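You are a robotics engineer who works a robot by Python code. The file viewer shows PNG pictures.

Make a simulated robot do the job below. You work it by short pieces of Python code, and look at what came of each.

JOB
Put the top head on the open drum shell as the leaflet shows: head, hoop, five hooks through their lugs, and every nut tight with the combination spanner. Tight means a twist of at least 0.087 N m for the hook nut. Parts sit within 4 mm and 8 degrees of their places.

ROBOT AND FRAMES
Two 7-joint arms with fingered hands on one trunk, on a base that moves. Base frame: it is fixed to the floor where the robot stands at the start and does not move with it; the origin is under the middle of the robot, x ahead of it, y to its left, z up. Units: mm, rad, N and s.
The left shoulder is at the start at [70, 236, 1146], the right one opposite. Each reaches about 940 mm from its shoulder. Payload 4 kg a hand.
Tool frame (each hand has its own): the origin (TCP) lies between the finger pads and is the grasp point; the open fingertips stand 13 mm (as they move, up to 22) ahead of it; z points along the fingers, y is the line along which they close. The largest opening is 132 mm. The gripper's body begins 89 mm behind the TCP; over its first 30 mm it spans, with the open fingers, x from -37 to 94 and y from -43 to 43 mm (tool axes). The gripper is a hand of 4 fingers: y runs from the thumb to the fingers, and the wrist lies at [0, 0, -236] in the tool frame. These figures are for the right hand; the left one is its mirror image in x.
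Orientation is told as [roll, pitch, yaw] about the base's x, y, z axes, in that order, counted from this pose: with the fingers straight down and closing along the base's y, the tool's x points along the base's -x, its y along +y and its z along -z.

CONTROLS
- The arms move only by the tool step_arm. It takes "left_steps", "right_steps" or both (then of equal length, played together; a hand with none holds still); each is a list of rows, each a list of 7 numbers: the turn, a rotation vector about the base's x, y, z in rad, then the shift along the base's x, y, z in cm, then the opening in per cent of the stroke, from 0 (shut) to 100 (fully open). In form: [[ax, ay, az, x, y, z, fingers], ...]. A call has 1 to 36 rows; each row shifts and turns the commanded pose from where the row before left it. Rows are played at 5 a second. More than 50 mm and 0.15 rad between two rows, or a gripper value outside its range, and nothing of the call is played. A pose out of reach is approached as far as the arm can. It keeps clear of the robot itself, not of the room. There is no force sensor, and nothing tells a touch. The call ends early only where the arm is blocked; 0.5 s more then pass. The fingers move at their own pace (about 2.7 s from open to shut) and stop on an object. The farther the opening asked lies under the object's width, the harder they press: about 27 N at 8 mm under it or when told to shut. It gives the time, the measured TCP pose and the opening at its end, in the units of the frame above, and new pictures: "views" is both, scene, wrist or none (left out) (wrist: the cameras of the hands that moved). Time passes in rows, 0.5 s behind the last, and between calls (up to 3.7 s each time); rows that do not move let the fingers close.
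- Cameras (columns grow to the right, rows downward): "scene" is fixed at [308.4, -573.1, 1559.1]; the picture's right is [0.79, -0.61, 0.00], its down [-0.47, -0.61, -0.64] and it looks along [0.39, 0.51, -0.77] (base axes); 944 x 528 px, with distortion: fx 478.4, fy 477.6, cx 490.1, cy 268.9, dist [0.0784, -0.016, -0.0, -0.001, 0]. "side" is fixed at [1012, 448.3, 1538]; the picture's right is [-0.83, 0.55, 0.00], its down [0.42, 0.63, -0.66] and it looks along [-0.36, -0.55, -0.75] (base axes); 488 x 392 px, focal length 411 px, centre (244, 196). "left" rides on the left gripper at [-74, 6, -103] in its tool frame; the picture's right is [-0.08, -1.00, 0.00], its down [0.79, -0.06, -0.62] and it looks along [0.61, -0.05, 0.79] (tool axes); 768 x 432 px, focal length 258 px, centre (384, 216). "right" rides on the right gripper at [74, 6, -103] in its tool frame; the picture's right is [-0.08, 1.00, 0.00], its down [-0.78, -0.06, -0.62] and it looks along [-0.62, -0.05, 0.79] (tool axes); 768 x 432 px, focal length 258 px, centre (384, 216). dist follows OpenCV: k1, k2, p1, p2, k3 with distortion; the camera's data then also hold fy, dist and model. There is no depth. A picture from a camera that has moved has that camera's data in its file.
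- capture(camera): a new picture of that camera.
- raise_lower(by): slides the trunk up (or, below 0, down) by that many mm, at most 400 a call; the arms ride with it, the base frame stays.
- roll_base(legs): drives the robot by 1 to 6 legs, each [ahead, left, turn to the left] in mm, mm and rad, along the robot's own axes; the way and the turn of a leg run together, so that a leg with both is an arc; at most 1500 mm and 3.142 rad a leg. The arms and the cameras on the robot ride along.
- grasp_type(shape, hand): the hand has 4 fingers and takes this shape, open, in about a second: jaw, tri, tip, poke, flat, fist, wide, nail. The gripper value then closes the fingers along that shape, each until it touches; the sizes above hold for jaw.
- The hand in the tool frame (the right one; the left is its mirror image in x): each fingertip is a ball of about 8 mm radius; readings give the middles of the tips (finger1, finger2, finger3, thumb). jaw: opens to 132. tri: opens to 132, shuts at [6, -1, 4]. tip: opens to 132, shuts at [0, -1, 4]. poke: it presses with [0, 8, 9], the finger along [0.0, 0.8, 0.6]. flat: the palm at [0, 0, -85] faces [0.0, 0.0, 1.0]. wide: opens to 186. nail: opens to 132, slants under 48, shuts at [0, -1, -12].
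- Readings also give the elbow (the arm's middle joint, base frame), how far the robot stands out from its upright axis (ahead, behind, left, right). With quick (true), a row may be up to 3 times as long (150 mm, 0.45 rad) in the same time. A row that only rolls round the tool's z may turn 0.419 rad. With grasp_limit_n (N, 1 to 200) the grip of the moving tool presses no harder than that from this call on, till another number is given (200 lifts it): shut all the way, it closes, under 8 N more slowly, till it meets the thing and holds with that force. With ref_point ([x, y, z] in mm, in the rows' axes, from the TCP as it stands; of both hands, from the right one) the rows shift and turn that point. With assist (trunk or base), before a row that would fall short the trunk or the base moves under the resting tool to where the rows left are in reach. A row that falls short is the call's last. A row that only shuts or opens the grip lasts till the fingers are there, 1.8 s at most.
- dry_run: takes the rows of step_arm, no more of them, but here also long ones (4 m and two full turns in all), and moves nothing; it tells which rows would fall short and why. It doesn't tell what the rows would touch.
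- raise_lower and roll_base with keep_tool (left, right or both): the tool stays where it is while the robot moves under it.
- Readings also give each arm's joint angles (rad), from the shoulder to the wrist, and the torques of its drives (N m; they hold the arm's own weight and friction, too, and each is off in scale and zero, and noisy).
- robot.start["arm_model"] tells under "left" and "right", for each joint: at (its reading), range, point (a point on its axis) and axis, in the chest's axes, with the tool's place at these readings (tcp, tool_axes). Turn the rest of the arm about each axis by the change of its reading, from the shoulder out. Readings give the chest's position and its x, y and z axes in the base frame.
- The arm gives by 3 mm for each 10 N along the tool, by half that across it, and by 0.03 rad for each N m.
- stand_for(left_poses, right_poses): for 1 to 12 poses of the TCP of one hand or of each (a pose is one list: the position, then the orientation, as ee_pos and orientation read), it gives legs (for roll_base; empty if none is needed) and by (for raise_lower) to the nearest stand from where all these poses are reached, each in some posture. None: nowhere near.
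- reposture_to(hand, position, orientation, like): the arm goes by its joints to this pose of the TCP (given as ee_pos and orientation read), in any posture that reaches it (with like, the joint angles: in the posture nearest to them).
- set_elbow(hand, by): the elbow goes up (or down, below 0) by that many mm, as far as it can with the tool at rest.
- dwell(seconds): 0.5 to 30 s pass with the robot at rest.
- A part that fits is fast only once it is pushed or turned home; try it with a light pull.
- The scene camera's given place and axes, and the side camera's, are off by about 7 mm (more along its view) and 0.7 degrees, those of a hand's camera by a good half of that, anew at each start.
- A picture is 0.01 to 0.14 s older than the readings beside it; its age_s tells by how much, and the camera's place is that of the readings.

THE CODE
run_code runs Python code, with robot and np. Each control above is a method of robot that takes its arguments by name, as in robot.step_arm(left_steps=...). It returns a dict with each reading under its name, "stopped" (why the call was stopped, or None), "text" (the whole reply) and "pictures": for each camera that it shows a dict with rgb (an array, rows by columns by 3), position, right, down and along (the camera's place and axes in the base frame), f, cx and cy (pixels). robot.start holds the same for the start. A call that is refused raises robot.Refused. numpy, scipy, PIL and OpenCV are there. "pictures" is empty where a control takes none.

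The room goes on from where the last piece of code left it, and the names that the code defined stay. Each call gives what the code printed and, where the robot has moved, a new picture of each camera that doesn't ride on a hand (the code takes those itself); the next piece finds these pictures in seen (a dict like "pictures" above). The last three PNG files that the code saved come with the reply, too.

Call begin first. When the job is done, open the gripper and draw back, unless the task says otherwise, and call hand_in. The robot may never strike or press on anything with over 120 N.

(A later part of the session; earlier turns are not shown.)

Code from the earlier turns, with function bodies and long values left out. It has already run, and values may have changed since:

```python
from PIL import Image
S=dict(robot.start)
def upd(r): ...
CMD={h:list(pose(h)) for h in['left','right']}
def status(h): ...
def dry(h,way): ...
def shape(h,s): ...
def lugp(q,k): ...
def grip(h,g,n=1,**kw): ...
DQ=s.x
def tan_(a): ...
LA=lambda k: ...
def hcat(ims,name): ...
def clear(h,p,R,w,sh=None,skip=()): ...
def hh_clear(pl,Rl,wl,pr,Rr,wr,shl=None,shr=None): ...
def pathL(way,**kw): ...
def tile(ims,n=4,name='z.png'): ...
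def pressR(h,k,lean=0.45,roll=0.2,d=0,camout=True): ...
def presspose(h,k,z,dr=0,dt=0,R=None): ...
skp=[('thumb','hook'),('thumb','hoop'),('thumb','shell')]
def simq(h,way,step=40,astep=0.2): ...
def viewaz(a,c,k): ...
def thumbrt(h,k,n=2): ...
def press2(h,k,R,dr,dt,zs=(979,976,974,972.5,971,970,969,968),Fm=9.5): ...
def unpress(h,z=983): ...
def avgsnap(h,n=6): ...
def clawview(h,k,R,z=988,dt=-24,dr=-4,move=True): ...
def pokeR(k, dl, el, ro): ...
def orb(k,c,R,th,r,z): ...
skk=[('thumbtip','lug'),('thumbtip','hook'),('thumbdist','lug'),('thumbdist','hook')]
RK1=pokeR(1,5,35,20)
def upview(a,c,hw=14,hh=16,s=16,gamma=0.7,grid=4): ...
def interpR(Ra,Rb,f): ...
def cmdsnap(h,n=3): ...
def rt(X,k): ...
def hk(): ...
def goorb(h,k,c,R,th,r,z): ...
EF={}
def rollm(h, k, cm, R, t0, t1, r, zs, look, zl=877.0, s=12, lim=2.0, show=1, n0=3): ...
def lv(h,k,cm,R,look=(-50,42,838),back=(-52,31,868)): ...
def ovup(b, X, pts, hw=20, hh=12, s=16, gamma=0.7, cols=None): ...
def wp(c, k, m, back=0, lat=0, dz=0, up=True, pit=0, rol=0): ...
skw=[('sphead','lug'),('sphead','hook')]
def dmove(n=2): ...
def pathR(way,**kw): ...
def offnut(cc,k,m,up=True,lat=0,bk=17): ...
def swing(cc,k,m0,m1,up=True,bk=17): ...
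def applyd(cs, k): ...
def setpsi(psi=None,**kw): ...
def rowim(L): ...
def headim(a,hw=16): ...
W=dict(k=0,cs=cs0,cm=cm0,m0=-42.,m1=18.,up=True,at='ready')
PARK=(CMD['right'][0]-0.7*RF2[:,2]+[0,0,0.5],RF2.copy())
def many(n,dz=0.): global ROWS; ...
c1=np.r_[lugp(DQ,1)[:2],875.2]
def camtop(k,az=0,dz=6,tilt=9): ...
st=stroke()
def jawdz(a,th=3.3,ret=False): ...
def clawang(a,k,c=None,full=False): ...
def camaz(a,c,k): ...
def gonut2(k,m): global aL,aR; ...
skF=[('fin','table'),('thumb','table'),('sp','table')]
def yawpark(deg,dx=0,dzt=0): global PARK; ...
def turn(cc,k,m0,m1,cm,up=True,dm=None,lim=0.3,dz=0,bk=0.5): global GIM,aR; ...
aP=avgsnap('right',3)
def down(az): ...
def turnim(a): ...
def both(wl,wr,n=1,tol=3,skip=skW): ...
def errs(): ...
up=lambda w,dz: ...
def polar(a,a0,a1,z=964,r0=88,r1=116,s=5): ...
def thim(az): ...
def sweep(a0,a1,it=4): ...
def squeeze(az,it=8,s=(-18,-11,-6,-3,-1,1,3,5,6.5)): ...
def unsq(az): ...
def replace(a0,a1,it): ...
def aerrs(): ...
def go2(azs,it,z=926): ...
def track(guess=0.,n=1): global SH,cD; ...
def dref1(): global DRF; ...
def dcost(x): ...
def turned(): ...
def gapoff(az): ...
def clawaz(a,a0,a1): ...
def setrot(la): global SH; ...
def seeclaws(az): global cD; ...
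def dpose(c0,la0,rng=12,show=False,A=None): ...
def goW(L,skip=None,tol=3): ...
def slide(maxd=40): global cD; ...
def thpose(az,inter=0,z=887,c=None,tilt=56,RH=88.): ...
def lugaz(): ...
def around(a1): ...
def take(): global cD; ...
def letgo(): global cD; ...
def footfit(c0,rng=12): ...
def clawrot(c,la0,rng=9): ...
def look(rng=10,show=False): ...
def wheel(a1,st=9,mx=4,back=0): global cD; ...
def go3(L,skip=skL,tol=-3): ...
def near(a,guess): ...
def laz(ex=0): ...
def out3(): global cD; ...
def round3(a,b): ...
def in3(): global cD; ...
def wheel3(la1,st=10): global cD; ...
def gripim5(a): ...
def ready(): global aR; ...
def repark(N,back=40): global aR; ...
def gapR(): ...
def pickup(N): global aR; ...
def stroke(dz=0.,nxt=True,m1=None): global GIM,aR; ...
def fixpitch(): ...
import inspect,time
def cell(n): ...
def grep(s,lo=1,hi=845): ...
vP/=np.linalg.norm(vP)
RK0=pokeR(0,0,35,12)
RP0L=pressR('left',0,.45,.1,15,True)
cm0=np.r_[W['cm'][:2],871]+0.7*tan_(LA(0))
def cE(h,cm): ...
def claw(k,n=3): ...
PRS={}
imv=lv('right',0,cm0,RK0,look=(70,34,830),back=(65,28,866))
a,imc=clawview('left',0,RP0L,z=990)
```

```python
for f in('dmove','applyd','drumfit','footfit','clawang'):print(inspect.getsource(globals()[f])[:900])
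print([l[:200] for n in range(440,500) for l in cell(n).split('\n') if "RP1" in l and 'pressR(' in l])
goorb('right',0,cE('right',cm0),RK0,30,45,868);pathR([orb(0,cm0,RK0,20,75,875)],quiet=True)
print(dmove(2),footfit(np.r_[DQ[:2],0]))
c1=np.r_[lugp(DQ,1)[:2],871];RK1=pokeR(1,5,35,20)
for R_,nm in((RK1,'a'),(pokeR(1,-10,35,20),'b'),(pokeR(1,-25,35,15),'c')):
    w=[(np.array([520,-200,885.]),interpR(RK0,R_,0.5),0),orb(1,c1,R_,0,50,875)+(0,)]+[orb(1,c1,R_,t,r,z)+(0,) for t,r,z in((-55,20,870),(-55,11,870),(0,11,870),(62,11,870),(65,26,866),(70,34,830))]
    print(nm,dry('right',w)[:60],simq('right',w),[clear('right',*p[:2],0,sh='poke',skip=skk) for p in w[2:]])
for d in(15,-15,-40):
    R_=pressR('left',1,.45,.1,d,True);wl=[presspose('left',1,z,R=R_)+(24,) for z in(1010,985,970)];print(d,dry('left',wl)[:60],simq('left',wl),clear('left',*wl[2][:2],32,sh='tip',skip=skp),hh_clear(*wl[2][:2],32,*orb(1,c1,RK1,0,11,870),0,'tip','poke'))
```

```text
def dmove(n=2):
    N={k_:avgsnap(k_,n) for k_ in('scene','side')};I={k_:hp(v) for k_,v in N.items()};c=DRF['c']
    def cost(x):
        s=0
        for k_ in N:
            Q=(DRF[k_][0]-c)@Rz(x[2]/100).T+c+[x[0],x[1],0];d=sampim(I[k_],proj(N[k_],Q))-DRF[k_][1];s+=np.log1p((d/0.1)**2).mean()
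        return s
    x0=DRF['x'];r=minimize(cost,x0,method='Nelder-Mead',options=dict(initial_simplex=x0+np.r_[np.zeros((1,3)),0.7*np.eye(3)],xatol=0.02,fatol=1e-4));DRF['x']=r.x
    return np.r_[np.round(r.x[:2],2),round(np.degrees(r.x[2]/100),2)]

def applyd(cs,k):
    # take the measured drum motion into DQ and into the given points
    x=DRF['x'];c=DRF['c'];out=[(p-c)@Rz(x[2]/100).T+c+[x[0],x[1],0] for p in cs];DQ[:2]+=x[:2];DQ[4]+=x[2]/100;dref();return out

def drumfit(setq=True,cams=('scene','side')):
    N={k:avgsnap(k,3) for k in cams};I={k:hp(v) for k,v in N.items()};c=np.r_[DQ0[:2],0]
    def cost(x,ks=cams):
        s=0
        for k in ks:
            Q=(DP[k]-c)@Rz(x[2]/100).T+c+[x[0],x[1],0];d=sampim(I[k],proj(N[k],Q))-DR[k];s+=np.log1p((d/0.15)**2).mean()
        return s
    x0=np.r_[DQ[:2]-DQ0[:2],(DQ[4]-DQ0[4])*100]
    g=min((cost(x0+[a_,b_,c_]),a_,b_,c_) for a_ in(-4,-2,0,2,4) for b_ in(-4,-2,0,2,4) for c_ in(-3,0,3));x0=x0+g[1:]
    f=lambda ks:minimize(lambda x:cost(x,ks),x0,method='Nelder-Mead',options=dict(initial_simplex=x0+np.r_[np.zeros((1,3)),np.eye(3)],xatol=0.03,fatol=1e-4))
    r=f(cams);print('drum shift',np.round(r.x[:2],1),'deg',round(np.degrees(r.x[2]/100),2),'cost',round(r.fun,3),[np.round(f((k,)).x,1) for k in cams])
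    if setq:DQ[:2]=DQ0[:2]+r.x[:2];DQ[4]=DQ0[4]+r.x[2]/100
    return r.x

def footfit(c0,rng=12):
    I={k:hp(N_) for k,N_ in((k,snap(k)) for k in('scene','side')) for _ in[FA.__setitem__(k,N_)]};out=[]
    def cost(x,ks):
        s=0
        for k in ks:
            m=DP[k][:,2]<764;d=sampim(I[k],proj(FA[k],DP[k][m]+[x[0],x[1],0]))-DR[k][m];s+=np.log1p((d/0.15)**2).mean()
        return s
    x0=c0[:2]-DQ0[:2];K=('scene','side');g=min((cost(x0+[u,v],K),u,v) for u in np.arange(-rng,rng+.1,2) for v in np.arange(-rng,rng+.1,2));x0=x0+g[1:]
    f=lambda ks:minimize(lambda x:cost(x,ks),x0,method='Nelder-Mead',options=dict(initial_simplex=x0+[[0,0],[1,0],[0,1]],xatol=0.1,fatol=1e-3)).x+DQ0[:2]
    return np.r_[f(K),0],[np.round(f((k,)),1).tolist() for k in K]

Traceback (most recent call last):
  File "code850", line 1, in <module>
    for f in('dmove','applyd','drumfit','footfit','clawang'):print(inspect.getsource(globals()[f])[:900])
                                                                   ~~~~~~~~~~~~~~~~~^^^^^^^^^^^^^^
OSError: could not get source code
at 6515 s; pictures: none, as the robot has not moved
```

```python
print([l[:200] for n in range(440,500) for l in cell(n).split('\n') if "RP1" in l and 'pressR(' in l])
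goorb('right',0,cE('right',cm0),RK0,30,45,868);pathR([orb(0,cm0,RK0,20,75,875)],quiet=True)
print(dmove(2),footfit(np.r_[DQ[:2],0]))
c1=np.r_[lugp(DQ,1)[:2],871];RK1=pokeR(1,5,35,20)
for R_,nm in((RK1,'a'),(pokeR(1,-10,35,20),'b'),(pokeR(1,-25,35,15),'c')):
    w=[(np.array([520,-200,885.]),interpR(RK0,R_,0.5),0),orb(1,c1,R_,0,50,875)+(0,)]+[orb(1,c1,R_,t,r,z)+(0,) for t,r,z in((-55,20,870),(-55,11,870),(0,11,870),(62,11,870),(65,26,866),(70,34,830))]
    print(nm,dry('right',w)[:60],simq('right',w),[clear('right',*p[:2],0,sh='poke',skip=skk) for p in w[2:]])
for d in(15,-15,-40):
    R_=pressR('left',1,.45,.1,d,True);wl=[presspose('left',1,z,R=R_)+(24,) for z in(1010,985,970)];print(d,dry('left',wl)[:60],simq('left',wl),clear('left',*wl[2][:2],32,sh='tip',skip=skp),hh_clear(*wl[2][:2],32,*orb(1,c1,RK1,0,11,870),0,'tip','poke'))
```

```text
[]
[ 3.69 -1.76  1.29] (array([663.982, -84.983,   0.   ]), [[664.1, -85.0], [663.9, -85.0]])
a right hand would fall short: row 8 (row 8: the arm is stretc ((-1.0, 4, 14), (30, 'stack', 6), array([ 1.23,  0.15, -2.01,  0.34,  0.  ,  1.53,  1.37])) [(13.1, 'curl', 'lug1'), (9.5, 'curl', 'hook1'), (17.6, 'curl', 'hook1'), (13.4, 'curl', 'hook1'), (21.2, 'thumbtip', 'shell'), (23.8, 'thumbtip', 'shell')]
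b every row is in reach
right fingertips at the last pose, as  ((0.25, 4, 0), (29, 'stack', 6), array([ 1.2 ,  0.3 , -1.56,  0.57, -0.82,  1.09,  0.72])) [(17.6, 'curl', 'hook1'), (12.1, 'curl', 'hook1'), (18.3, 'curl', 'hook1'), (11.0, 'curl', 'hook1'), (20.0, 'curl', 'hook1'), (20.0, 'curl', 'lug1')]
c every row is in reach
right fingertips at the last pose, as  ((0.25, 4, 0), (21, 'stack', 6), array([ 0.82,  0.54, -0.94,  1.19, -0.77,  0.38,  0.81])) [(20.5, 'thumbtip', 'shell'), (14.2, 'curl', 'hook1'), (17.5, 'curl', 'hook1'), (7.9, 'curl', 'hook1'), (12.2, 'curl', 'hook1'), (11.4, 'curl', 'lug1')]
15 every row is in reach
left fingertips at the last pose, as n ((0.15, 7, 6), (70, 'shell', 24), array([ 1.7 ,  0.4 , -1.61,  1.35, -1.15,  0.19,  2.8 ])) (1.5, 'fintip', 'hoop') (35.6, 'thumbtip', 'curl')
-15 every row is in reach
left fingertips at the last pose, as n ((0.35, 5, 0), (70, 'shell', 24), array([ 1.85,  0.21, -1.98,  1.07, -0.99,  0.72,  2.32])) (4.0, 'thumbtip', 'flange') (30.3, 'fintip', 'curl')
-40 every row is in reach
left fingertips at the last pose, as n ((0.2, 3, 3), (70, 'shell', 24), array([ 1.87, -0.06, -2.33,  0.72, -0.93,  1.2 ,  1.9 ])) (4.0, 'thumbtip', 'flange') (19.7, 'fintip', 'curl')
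at 6517 s; pictures: scene, side
```

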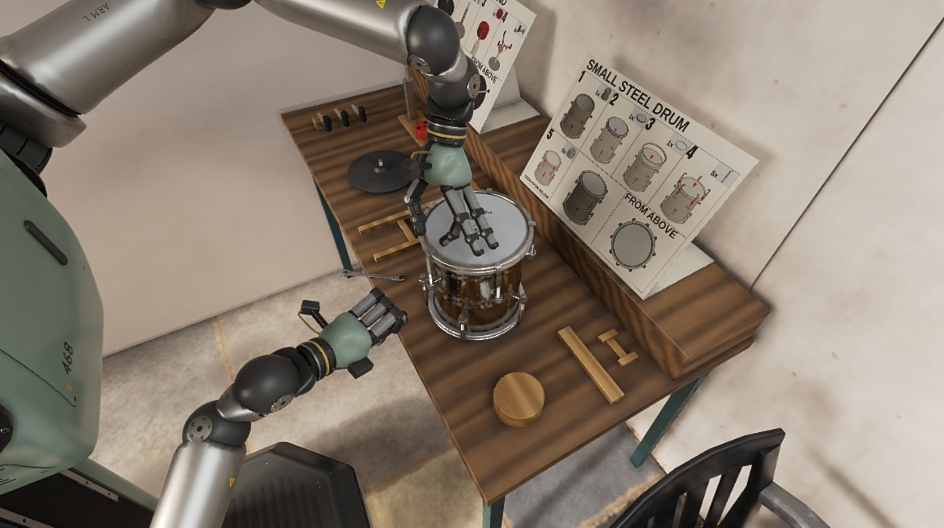

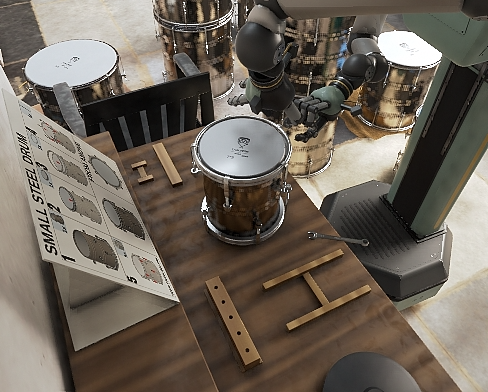

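```python
W['cs'],W['cm']=applyd([W['cs'],W['cm']],0);print(DQ[:2],np.degrees(LA(0)),rt(W['cm'],0))
RK1=pokeR(1,-10,35,20);RP1L=pressR('left',1,.45,.1,-15,True);cm1=np.r_[lugp(DQ,1)[:2],871]
pathL([presspose('left',0,1005,dt=-24,R=RP0L),presspose('left',1,1005,dt=-24,dr=-4,R=RP1L)],quiet=True)
a,imc=clawview('left',1,RP1L,z=990);print(clawang(a,1))
pathR([(np.array([520,-200,885.]),interpR(RK0,RK1,0.5)),orb(1,cm1,RK1,0,50,875)],quiet=True,skip=skk);ims=[imc]
for v_ in[(-50,28,866),(65,26,866),(70,34,830)]:
    goorb('right',1,cm1,RK1,*v_);upd(robot.dwell(seconds=0.5));b=cmdsnap('right',3);v=b['position']-np.r_[cm1[:2],879];print(np.round(b['meas']['tp']-b['tp'],1),'el',round(np.degrees(np.arctan2(v[2],np.hypot(*v[:2]))),1),'az',round(viewaz(b,cm1,1)));ims.append(upview(b['meas'],np.r_[cm1[:2],879],14,15,16))
goorb('right',1,cm1,RK1,65,28,866)
hcat(ims,'a.png')
```

```text
[664.533 -83.717] 183.50777834129894 [ -0.   -0.5 875.7]
hand-hand (112.8, 'thumbtip', 'curl')
(-0.25, 0.5, -1.5)
[-2.8  2.3 -0.5] el 18.2 az -32
[-1.7  2.7 -1.3] el 21.7 az -15
[-1.2  1.6 -0.8] el 5.0 az -11
at 6531 s; pictures: scene, side, a.png
```

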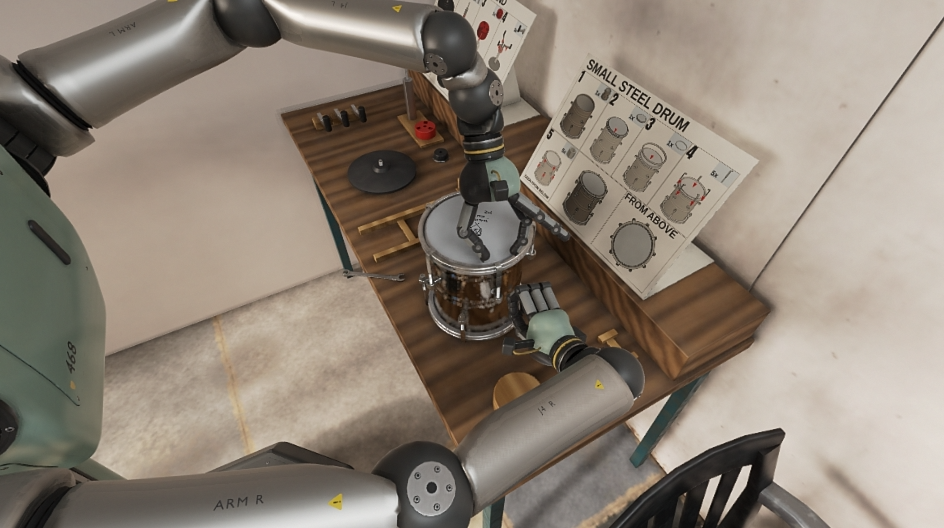

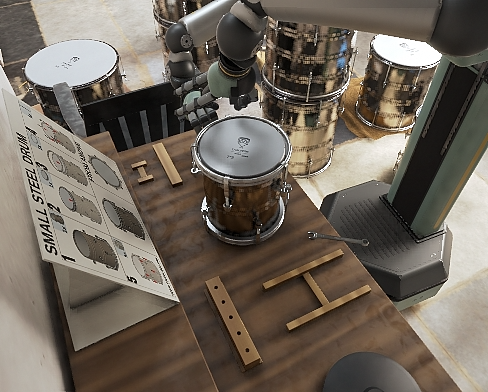

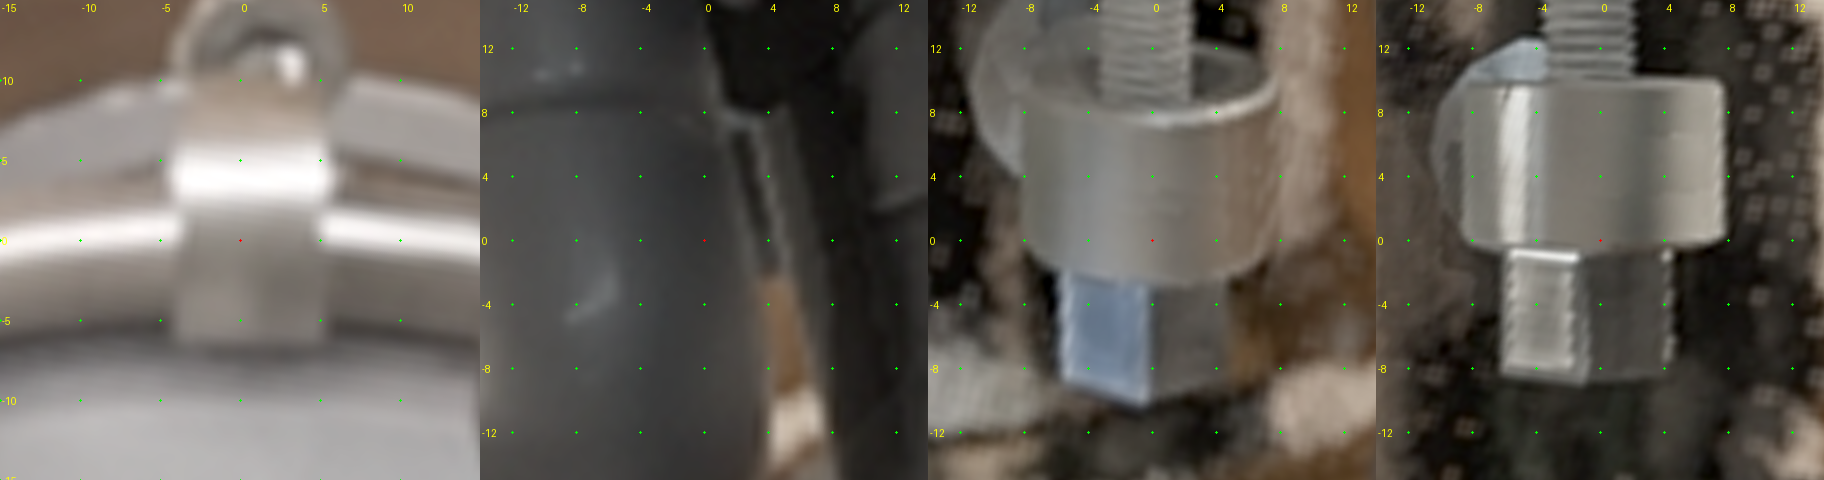

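```python
cm1=cm1-0.7*tan_(LA(1));EF['right']=np.array([-2.,2.3,-0.6])
z_=press2('left',1,RP1L,1.5,-0.3,zs=(979,976,974,972.5,971),Fm=10)
rollm('right',1,cm1,RK1,-55,58,11.3,[870.0,870.4,870.6,870.6,870.6,870.6],(65,26,866),show=1,n0=2,lim=1.5);print(thumbrt('left',1))
```

```text
hover [ 98.5   1.3 983.3]
979 [-0.6  0.8  0.8] [ 97.9   1.  979.7]
976 [-0.7  0.7  4.2] [ 98.4   1.9 978.3]
974 [-0.1  0.7  5.7] [ 98.4   1.6 978.2]
972.5 [-2.   3.7  8.5] [ 98.3   1.9 978.5]
971 [-1.1  3.8 11.4] [ 98.5   1.  978.3]
870.0 0.8 [-1.1  1.5  0.6] | 870.4 0.6 [-2.2  0.1  0.3] | 870.6 0.6 [-1.4  0.4  0.5] | 870.6 0.8 [-1.2  0.9  1.1] | 870.6 1.7 [-0.8  0.4 -0.8] | 870.6 1.4 [ 0.3 -0.4 -0.2] | 
err0 [-1.8  1.4  0.1] errf [-0.9  0.5  0.1]
[ 98.6   1.3 978.2]
at 6562 s; pictures: scene, side, z.png
```

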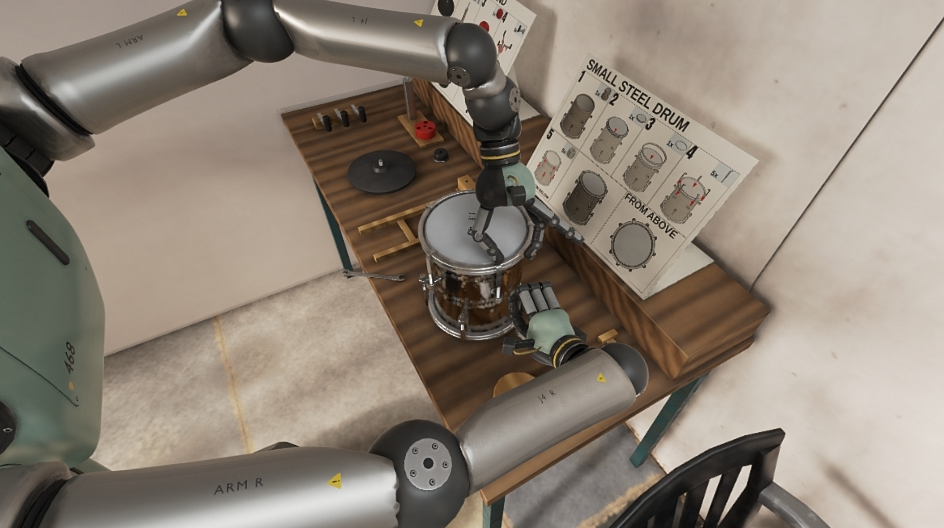

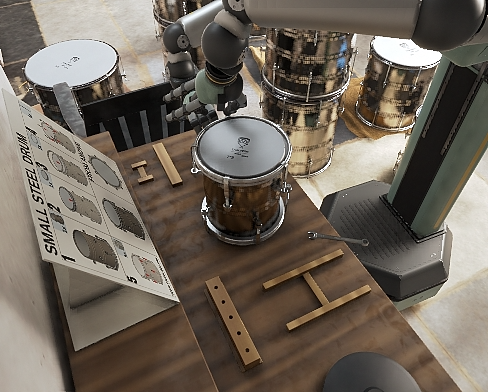

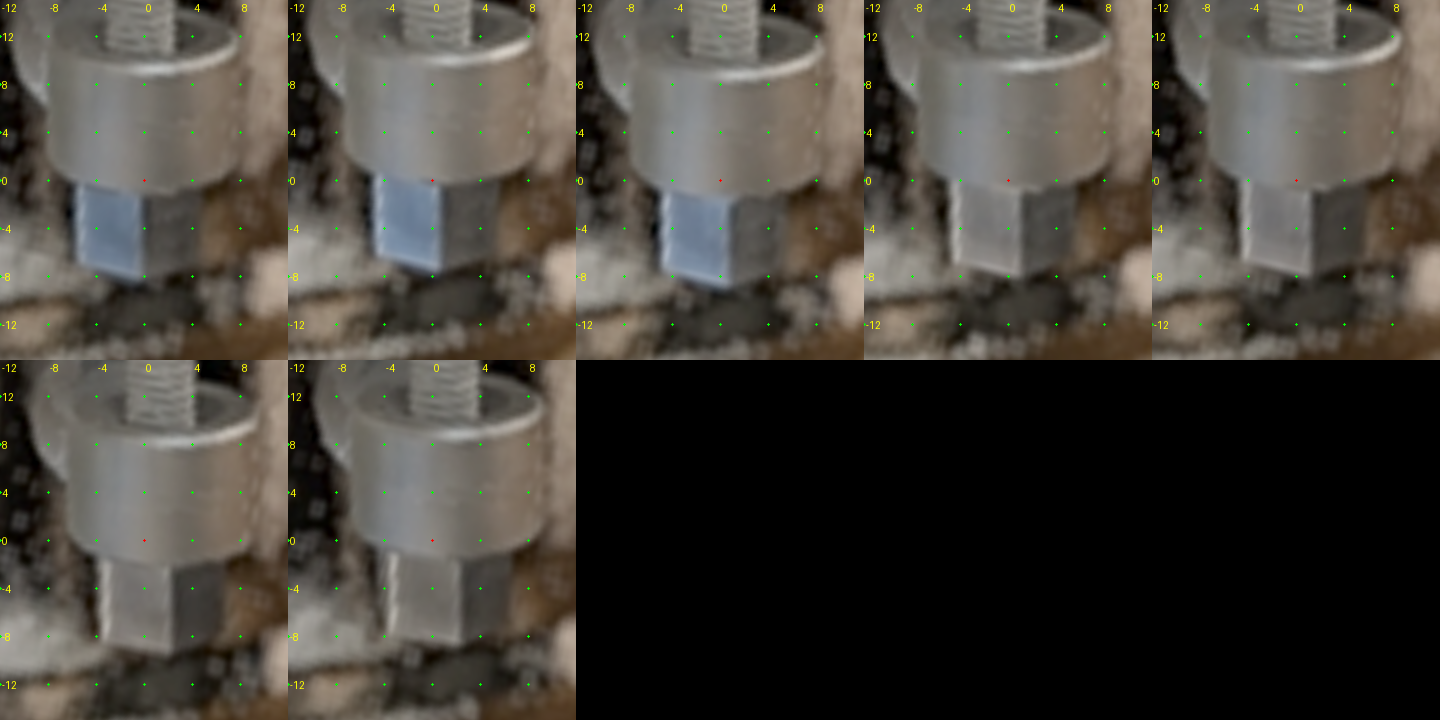

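```python
cm1=cm1+1.0*tan_(LA(1))
rollm('right',1,cm1,RK1,-55,58,10.9,[870.6]*3,(65,26,866),show=1,n0=2,lim=1.2);print(thumbrt('left',1))
imv=lv('right',1,cm1,RK1,look=(70,34,830),back=(65,28,866));print(round(viewaz(cmdsnap('right',1),cm1,1)))
unpress('left');a,imc=clawview('left',1,RP1L,z=990);print(clawang(a,1));hcat([imv,imc],'a.png')
```

```text
870.6 0.4 [-1.1  1.6 -0.2] | 870.6 0.0 [-1.7  1.6  1.1] | 870.6 0.8 [-0.9  0.2  1.2] | 
err0 [-1.2  0.8  0.9] errf [-1.1  1.1  0.5]
[ 98.9   1.6 978.5]
-13
(3.0, -0.6, 0.5)
at 6580 s; pictures: scene, side, z.png, a.png
```

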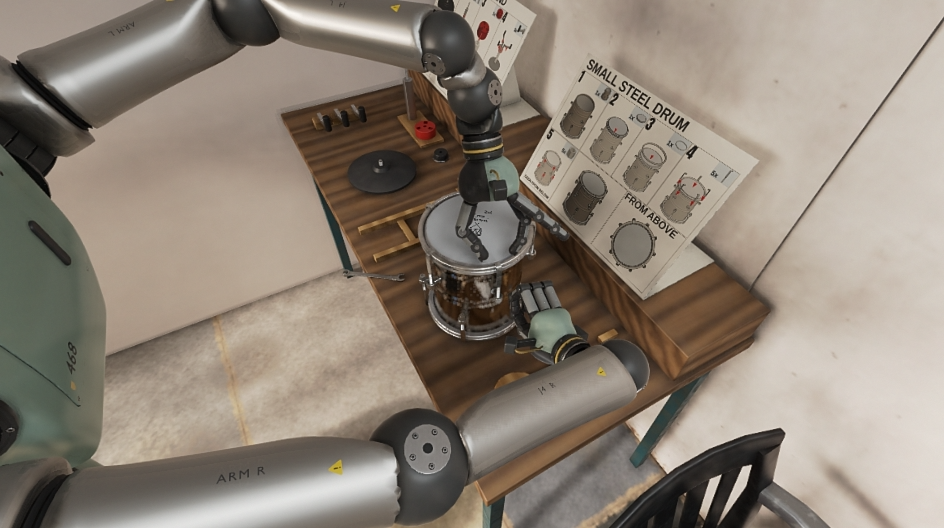

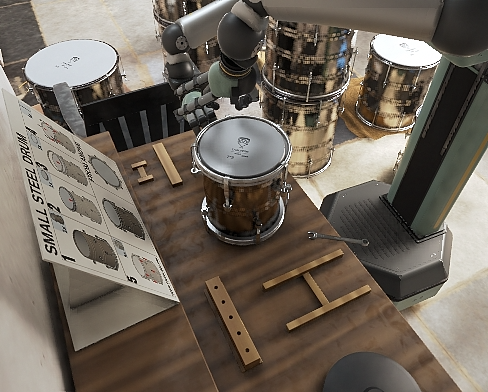

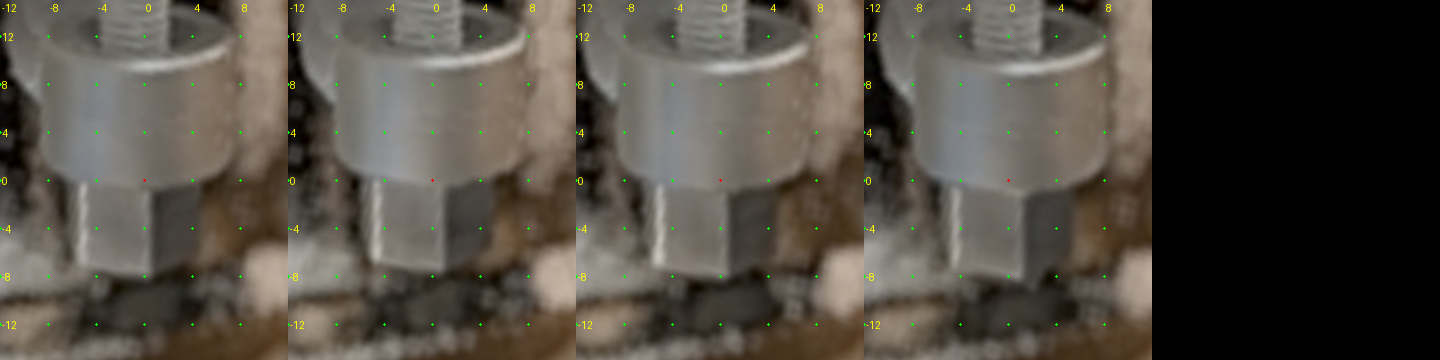

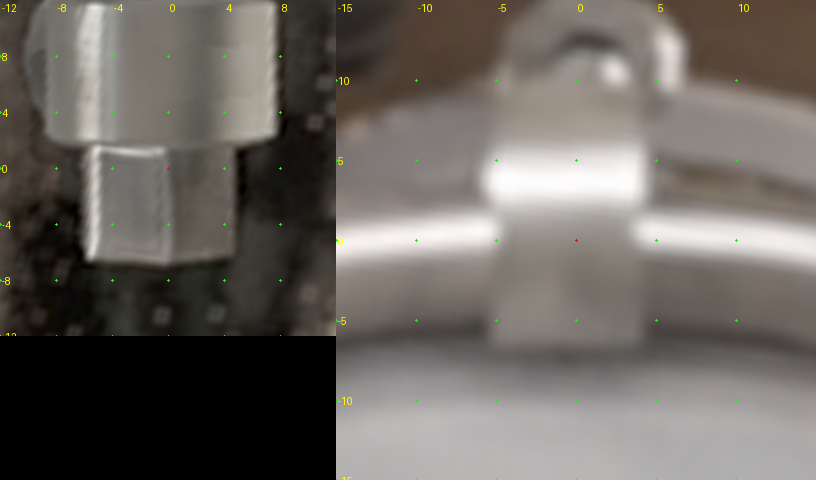

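```python
print(dmove(2));W['cs'],W['cm']=applyd([W['cs'],W['cm']],0)
goorb('right',1,cE('right',cm1),RK1,30,45,872)
pathR([orb(1,cm1,RK1,0,70,880),(np.array([500,-200,890.]),interpR(RK0,RK1,0.5)),(np.array([440,-70,890.]),RK0)],quiet=True,skip=skk)
pathL([presspose('left',1,1020,dt=-24,R=RP1L),(CMD['left'][0]*[0,0,0]+[620,-80,1030],camtop(0,10,dz=20)[1])],quiet=True)
shape('left','jaw');grip('left',12,6,grasp_limit_n=200);pathL([camtop(0,10,dz=20)+(12,)],quiet=True)
pathR([(PARK[0]-50*vP+[-10,-40,150],PARK[1])],quiet=True);shape('right','jaw');grip('right',12,6,grasp_limit_n=200)
w=[(PARK[0]-50*vP+[-10,-40,150],PARK[1],12),(PARK[0]+[0,0,1]-50*vP,PARK[1],12),(PARK[0]+[0,0,1]-25*vP,PARK[1],12)];print(dry('right',w)[:60],simq('right',w))
pathR(w,step=40,quiet=True,skip=skF,tol=2,hh=5);pathR([(PARK[0]+[0,0,1],PARK[1],12)],step=6,quiet=True,skip=skF,tol=0,hh=5);upd(robot.dwell(seconds=0.5));aR=avgsnap('right',3);tile([gripim5(aP),gripim5(aR)],1,'a.png');print(status('right'),PARK[0],aR['tp']);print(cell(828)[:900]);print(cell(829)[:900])
```

```text
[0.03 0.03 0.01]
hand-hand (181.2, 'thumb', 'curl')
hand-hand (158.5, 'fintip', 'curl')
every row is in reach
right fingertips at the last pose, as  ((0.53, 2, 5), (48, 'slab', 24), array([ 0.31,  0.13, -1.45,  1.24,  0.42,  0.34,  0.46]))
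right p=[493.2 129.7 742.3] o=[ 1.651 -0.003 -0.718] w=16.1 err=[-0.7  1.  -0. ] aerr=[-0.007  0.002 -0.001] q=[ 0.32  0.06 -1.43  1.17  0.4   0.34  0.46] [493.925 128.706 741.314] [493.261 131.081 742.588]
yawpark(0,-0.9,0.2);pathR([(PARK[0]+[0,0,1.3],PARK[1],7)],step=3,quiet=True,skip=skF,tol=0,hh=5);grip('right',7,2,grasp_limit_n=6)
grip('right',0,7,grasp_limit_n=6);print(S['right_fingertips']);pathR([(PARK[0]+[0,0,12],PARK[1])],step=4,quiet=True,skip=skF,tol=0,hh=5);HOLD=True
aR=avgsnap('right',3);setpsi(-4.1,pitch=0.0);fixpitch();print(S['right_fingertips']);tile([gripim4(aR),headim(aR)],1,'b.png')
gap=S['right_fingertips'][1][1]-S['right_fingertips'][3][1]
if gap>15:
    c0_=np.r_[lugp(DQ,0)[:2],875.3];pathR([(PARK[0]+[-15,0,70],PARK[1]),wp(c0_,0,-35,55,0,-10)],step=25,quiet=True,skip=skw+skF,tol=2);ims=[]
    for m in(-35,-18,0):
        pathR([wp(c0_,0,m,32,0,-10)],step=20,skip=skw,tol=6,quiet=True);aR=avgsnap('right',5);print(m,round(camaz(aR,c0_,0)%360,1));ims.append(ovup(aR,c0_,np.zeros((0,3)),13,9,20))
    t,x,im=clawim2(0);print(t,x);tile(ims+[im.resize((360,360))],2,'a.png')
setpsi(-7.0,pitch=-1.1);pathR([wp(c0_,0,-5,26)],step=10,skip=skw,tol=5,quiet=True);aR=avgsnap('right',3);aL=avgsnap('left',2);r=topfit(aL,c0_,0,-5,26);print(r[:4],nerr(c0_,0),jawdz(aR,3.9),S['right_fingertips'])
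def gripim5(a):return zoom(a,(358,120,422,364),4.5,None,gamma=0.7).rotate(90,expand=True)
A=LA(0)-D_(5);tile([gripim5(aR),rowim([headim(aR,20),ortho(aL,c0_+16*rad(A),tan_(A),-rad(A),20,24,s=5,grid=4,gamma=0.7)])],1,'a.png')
at 6605 s; pictures: scene, side, a.png
```

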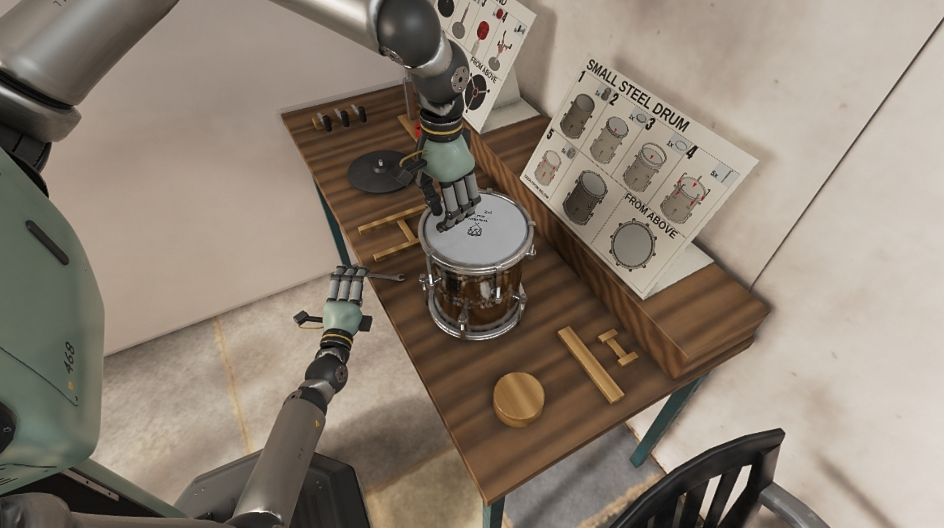

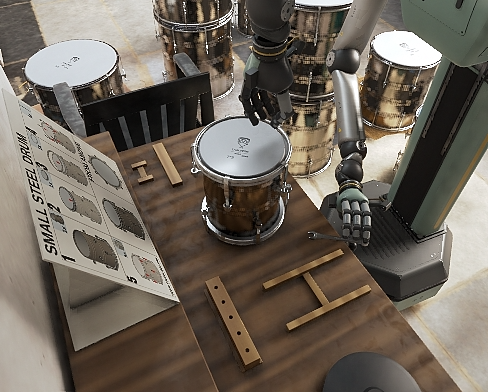

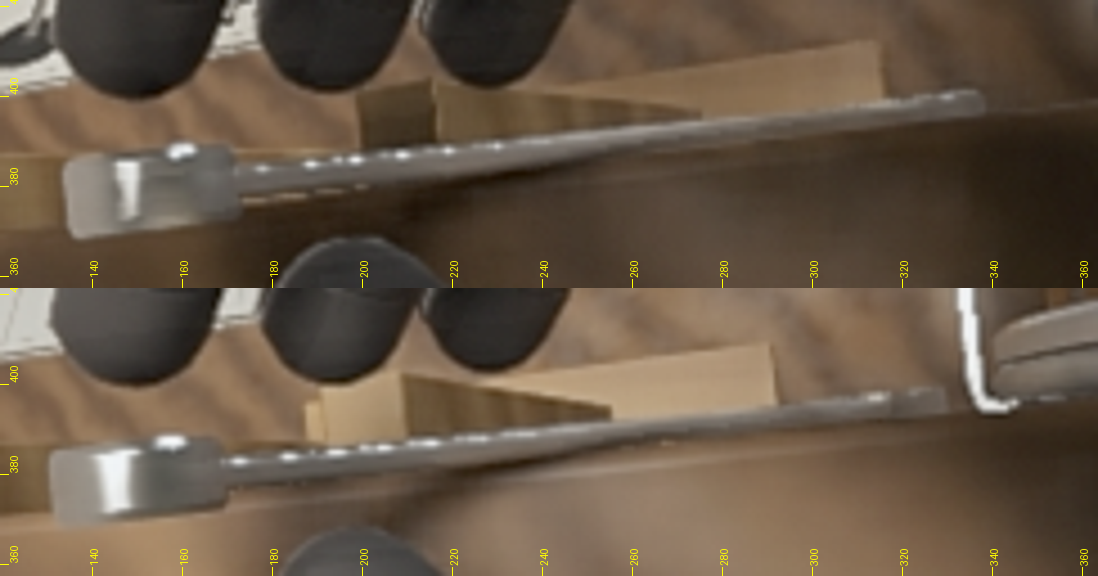

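```python
yawpark(0.9,0.5);pathR([(PARK[0]+[0,0,1.3],PARK[1],7)],step=3,quiet=True,skip=skF,tol=0,hh=5);grip('right',7,2,grasp_limit_n=6);i0=gripim5(avgsnap('right',2))
i1=pickup(6); HOLD=True; setpsi(-3.0,pitch=0.0); fixpitch(); print(S['right_fingertips']); tile([i0,i1],1,'a.png'); headim(aR).save('b.png')
```

```text
[[22.5, 6.7, 5.4], [0.0, 7.9, 4.7], [-23.0, 8.0, 5.2], [-0.2, -10.2, 2.9]]
gap 18.1
jaw dz -1.0 0.466 pitch 0.0; [[23.8, 7.9, 5.3], [0.0, 7.9, 4.7], [-23.3, 7.5, 5.2], [-0.2, -10.2, 2.9]]
at 6610 s; pictures: scene, side, a.png, b.png
```

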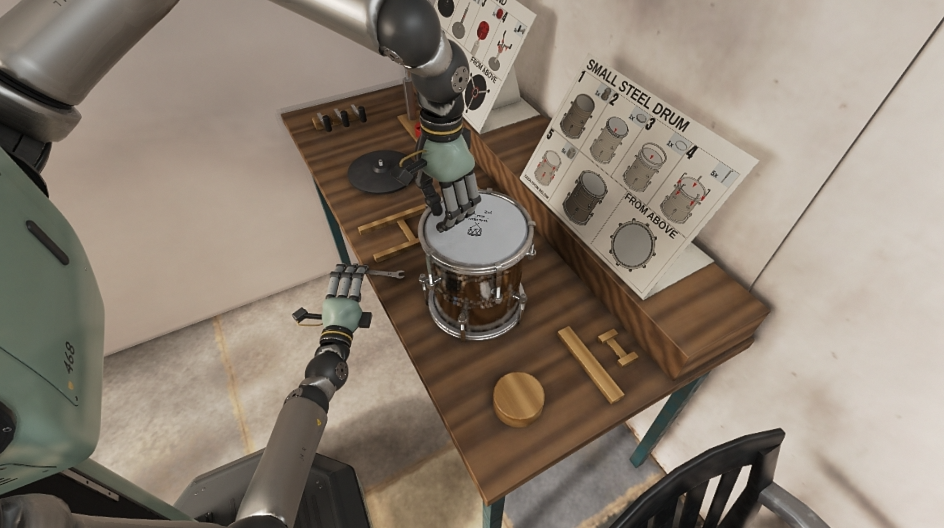

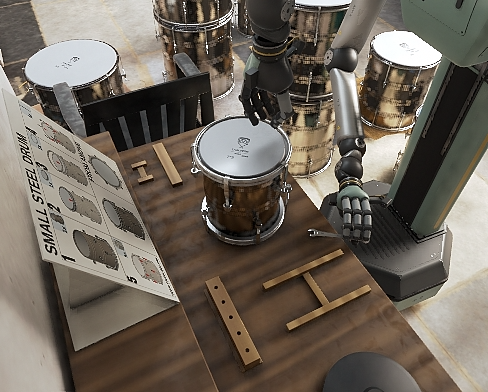

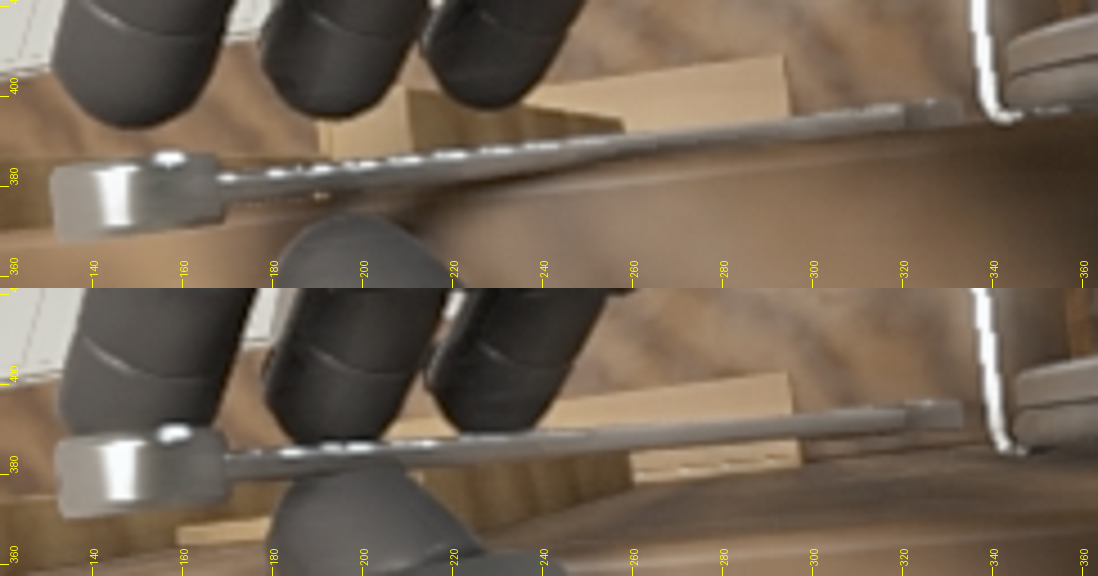

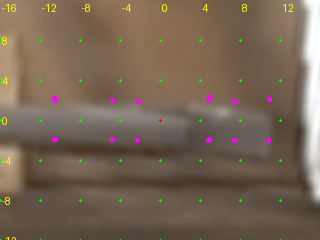

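```python
setpsi(-3.3,pitch=0.45)
c0_=np.r_[lugp(DQ,0)[:2],875.3];pathR([(PARK[0]+[-15,0,70],PARK[1]),wp(c0_,0,-30,55,0,-10),wp(c0_,0,-9,32,0,-10)],step=25,quiet=True,skip=skw+skF,tol=2)
aR=avgsnap('right',5);print(round(camaz(aR,c0_,0)%360,1));ovup(aR,c0_,np.zeros((0,3)),13,9,24).save('b.png')
gonut2(0,-9);W['m1']=20.;print(gapR())
```

```text
8.4
(array([-1.34, 20.99]), array([1.2, 0.2]), np.float64(0.085), np.float64(0.081))
top [-0.01 14.91]; jaw dz -2.2 0.897 pitch 1.47; claw (1.75, 1.0) -1.4 cs [ 0.4 -1.5  0. ]
16.7
at 6615 s; pictures: scene, side, b.png, a.png
```

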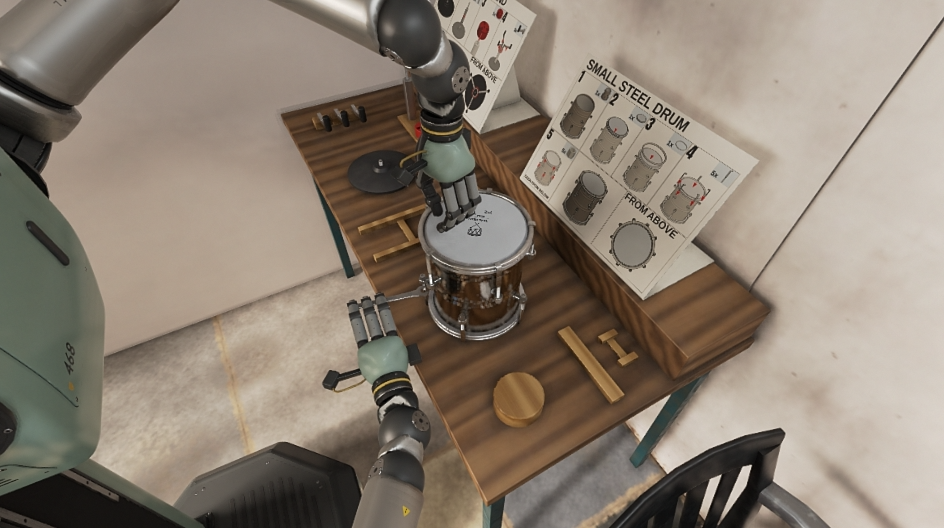

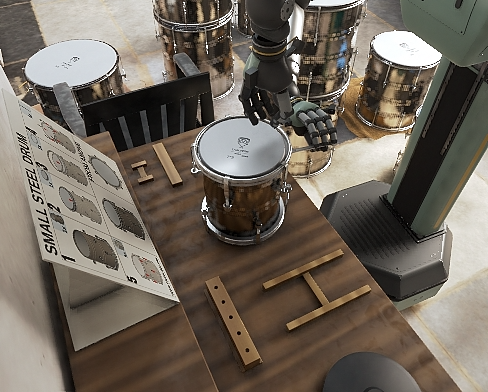

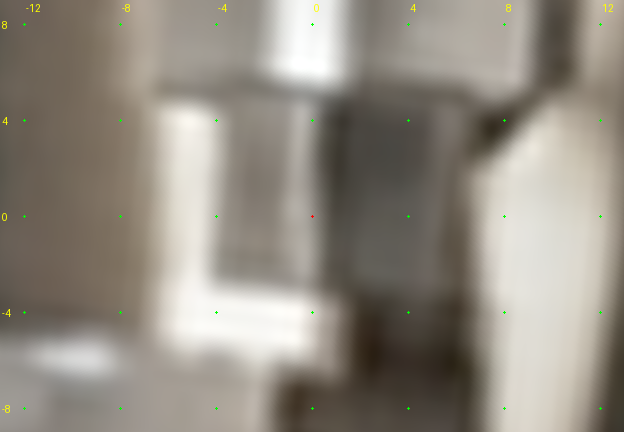

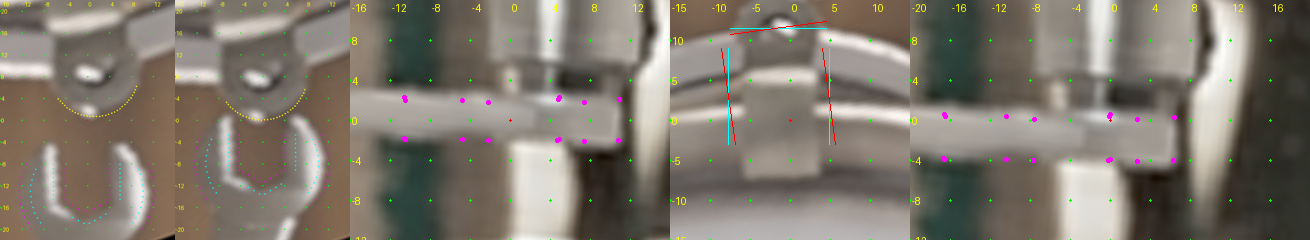

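```python
W['m0']=-7.;st=many(1);print(gapR(),S['right_fingertips'])
if st=='on' and gapR()>15:st=many(1);print(gapR())
```

```text
rock: drum gave [-0. -0.] [-0.  0.]
on: dz (-4.6, 0.6, 0.725) gap 11.1; top [ 1.08 16.32]; top [-0.16 15.71]; jaw dz -1.6 0.728 pitch 4.0; rock: drum gave [ 0. -0.] [ 0. -0.]
on: dz (-0.6, 1.6, 0.691) gap 10.6; 20.0 m 19.9 back 1.5 lat 0.6 dz -0.3 drum [-0.    0.   -0.01] claw (4.0, 2.0) -1.9 gap 10.7
PADS SINK
Traceback (most recent call last):
  File "code858", line 1, in <module>
    W['m0']=-7.;st=many(1);print(gapR(),S['right_fingertips'])
                   ~~~~^^^
  File "code735", line 5, in many
    st=stroke(dz if i==0 else 0)
  File "code834", line 15, in stroke
    W['m'],stop=turn(W['cs'],k,W['m0']+1,m1 or W['m1'],W['cm'],up)
                ~~~~^^^^^^^^^^^^^^^^^^^^^^^^^^^^^^^^^^^^^^^^^^^^^^
  File "code795", line 14, in turn
    if gap<11.3:W['m']=m;print('PADS SINK');raise Stop()
                                            ^^^^^^^^^^^^
Stop
at 6634 s; pictures: scene, side, z.png
```

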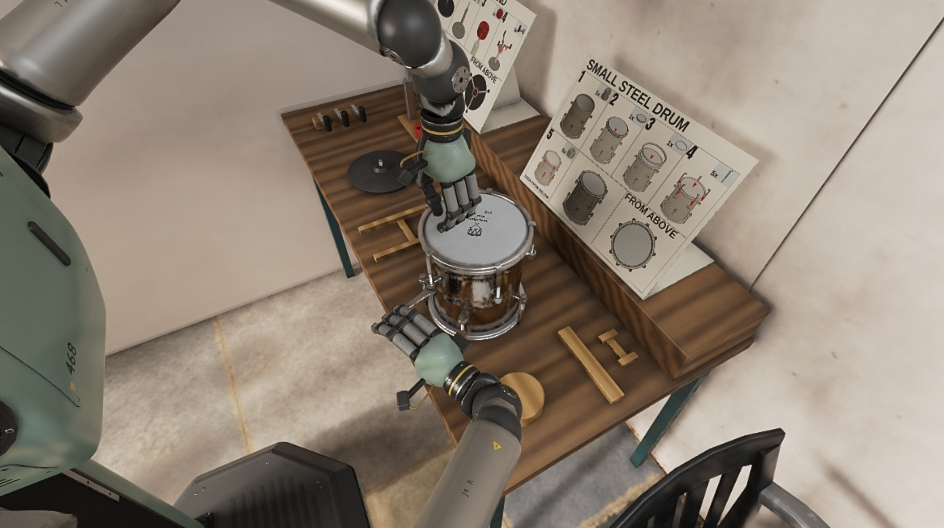

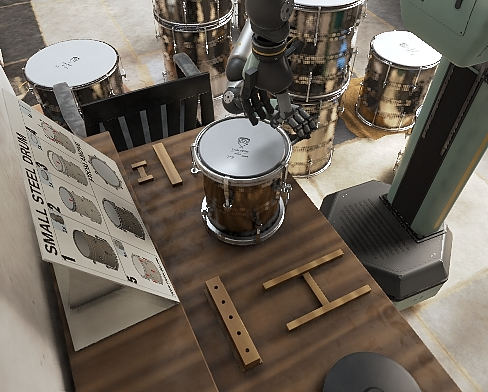

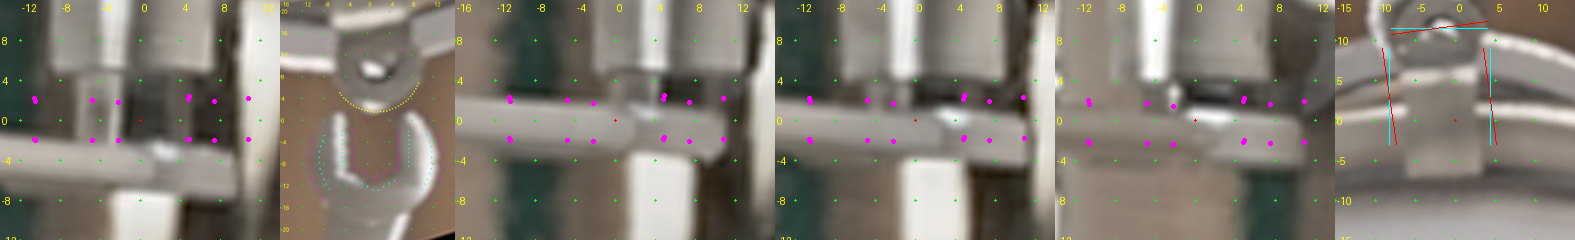

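```python
print(S['right_fingertips']);i0=gripim5(avgsnap('right',2))
offnut(W['cs'],0,18);W['m']=18.;W['at']='off'
for i in range(3):upd(robot.dwell(seconds=0.7));print(gapR(),S['right_fingertips'])
aR=avgsnap('right',3);print(jawdz(aR,3.9));tile([i0,gripim5(aR)],1,'a.png')
```

```text
[[22.3, 4.5, 5.4], [-0.4, 4.4, 4.7], [-23.3, 3.3, 5.3], [0.5, -6.3, 3.2]]
10.7 [[22.3, 4.5, 5.4], [-0.4, 4.4, 4.7], [-23.1, 2.7, 4.1], [0.5, -6.3, 3.2]]
10.7 [[22.3, 4.5, 5.4], [-0.4, 4.4, 4.7], [-23.1, 2.7, 4.1], [0.5, -6.3, 3.2]]
10.7 [[22.3, 4.5, 5.4], [-0.4, 4.4, 4.7], [-23.1, 2.7, 4.1], [0.5, -6.3, 3.2]]
(-0.6, 1.6, 0.608)
at 6638 s; pictures: scene, side, a.png
```

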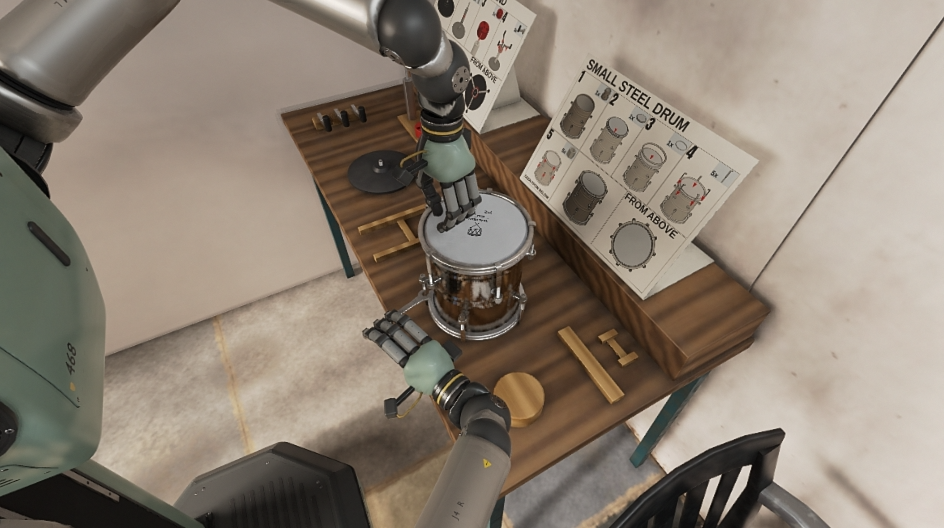

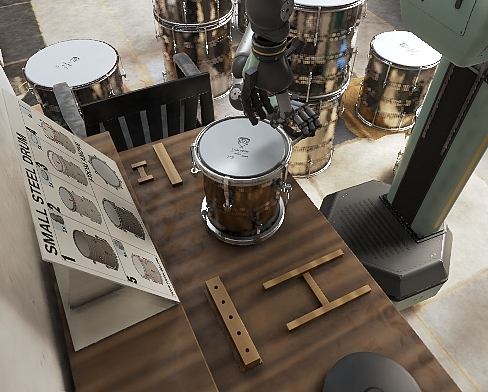

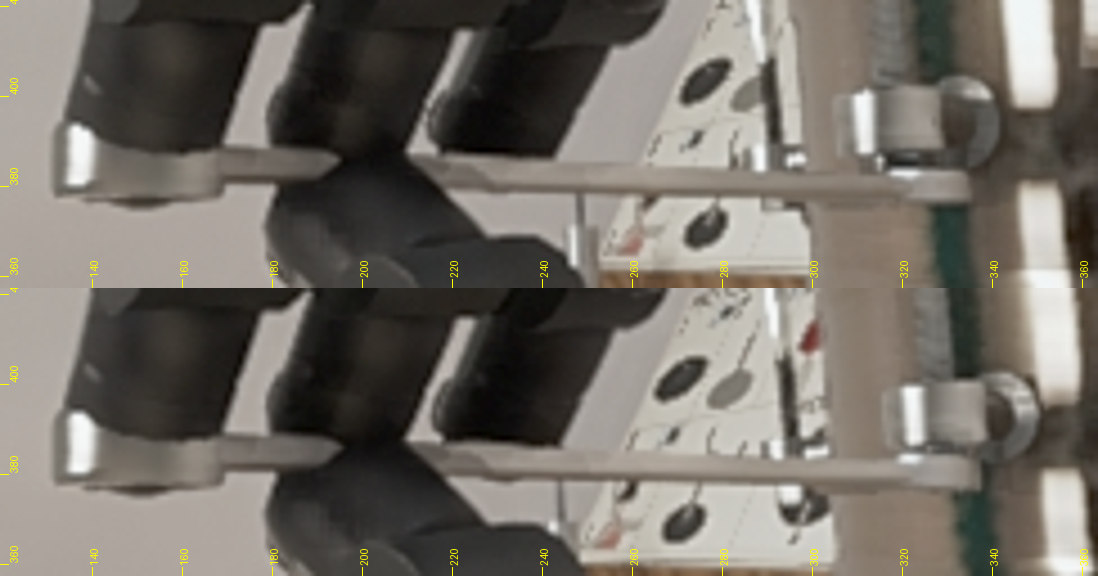

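```python
exec(inspect.getsource(turn).replace('gap<11.3','gap<8.5'),globals())
exec(inspect.getsource(fixpitch).replace('-2.5,4)','-2.5,6.5)'),globals())
exec(inspect.getsource(stroke).replace('-2.5,3.5)','-2.5,6.5)'),globals())
setpsi(-4.2,pitch=4.6);W['m0']=-41.;swing(W['cs'],0,18,W['m0']);g=ready();rowim(g).save('a.png');print(gapR())
st=many(1);print(gapR(),S['right_fingertips']);gripim5(aR).save('b.png')
```

```text
top [-1.03 16.59]; top [-0.47 15.68]; jaw dz 0.8 0.827 pitch 4.23; 11.1
rock: drum gave [ 0. -0.] [ 0. -0.]
on: dz (0.6, 1.6, 0.827) gap 10.6; 20.0 m 19.9 back -1.8 lat 0.2 dz -1.3 drum [-0.02 -0.   -0.  ] claw (4.5, 3.75) -1.3 gap 9.8
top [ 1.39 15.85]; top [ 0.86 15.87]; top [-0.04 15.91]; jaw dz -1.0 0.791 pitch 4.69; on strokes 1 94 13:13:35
11.4 [[22.6, 5.3, 4.3], [0.0, 3.8, 5.0], [-22.8, 2.7, 3.9], [-0.3, -7.6, 3.1]]
at 6660 s; pictures: scene, side, a.png, z.png, b.png
```

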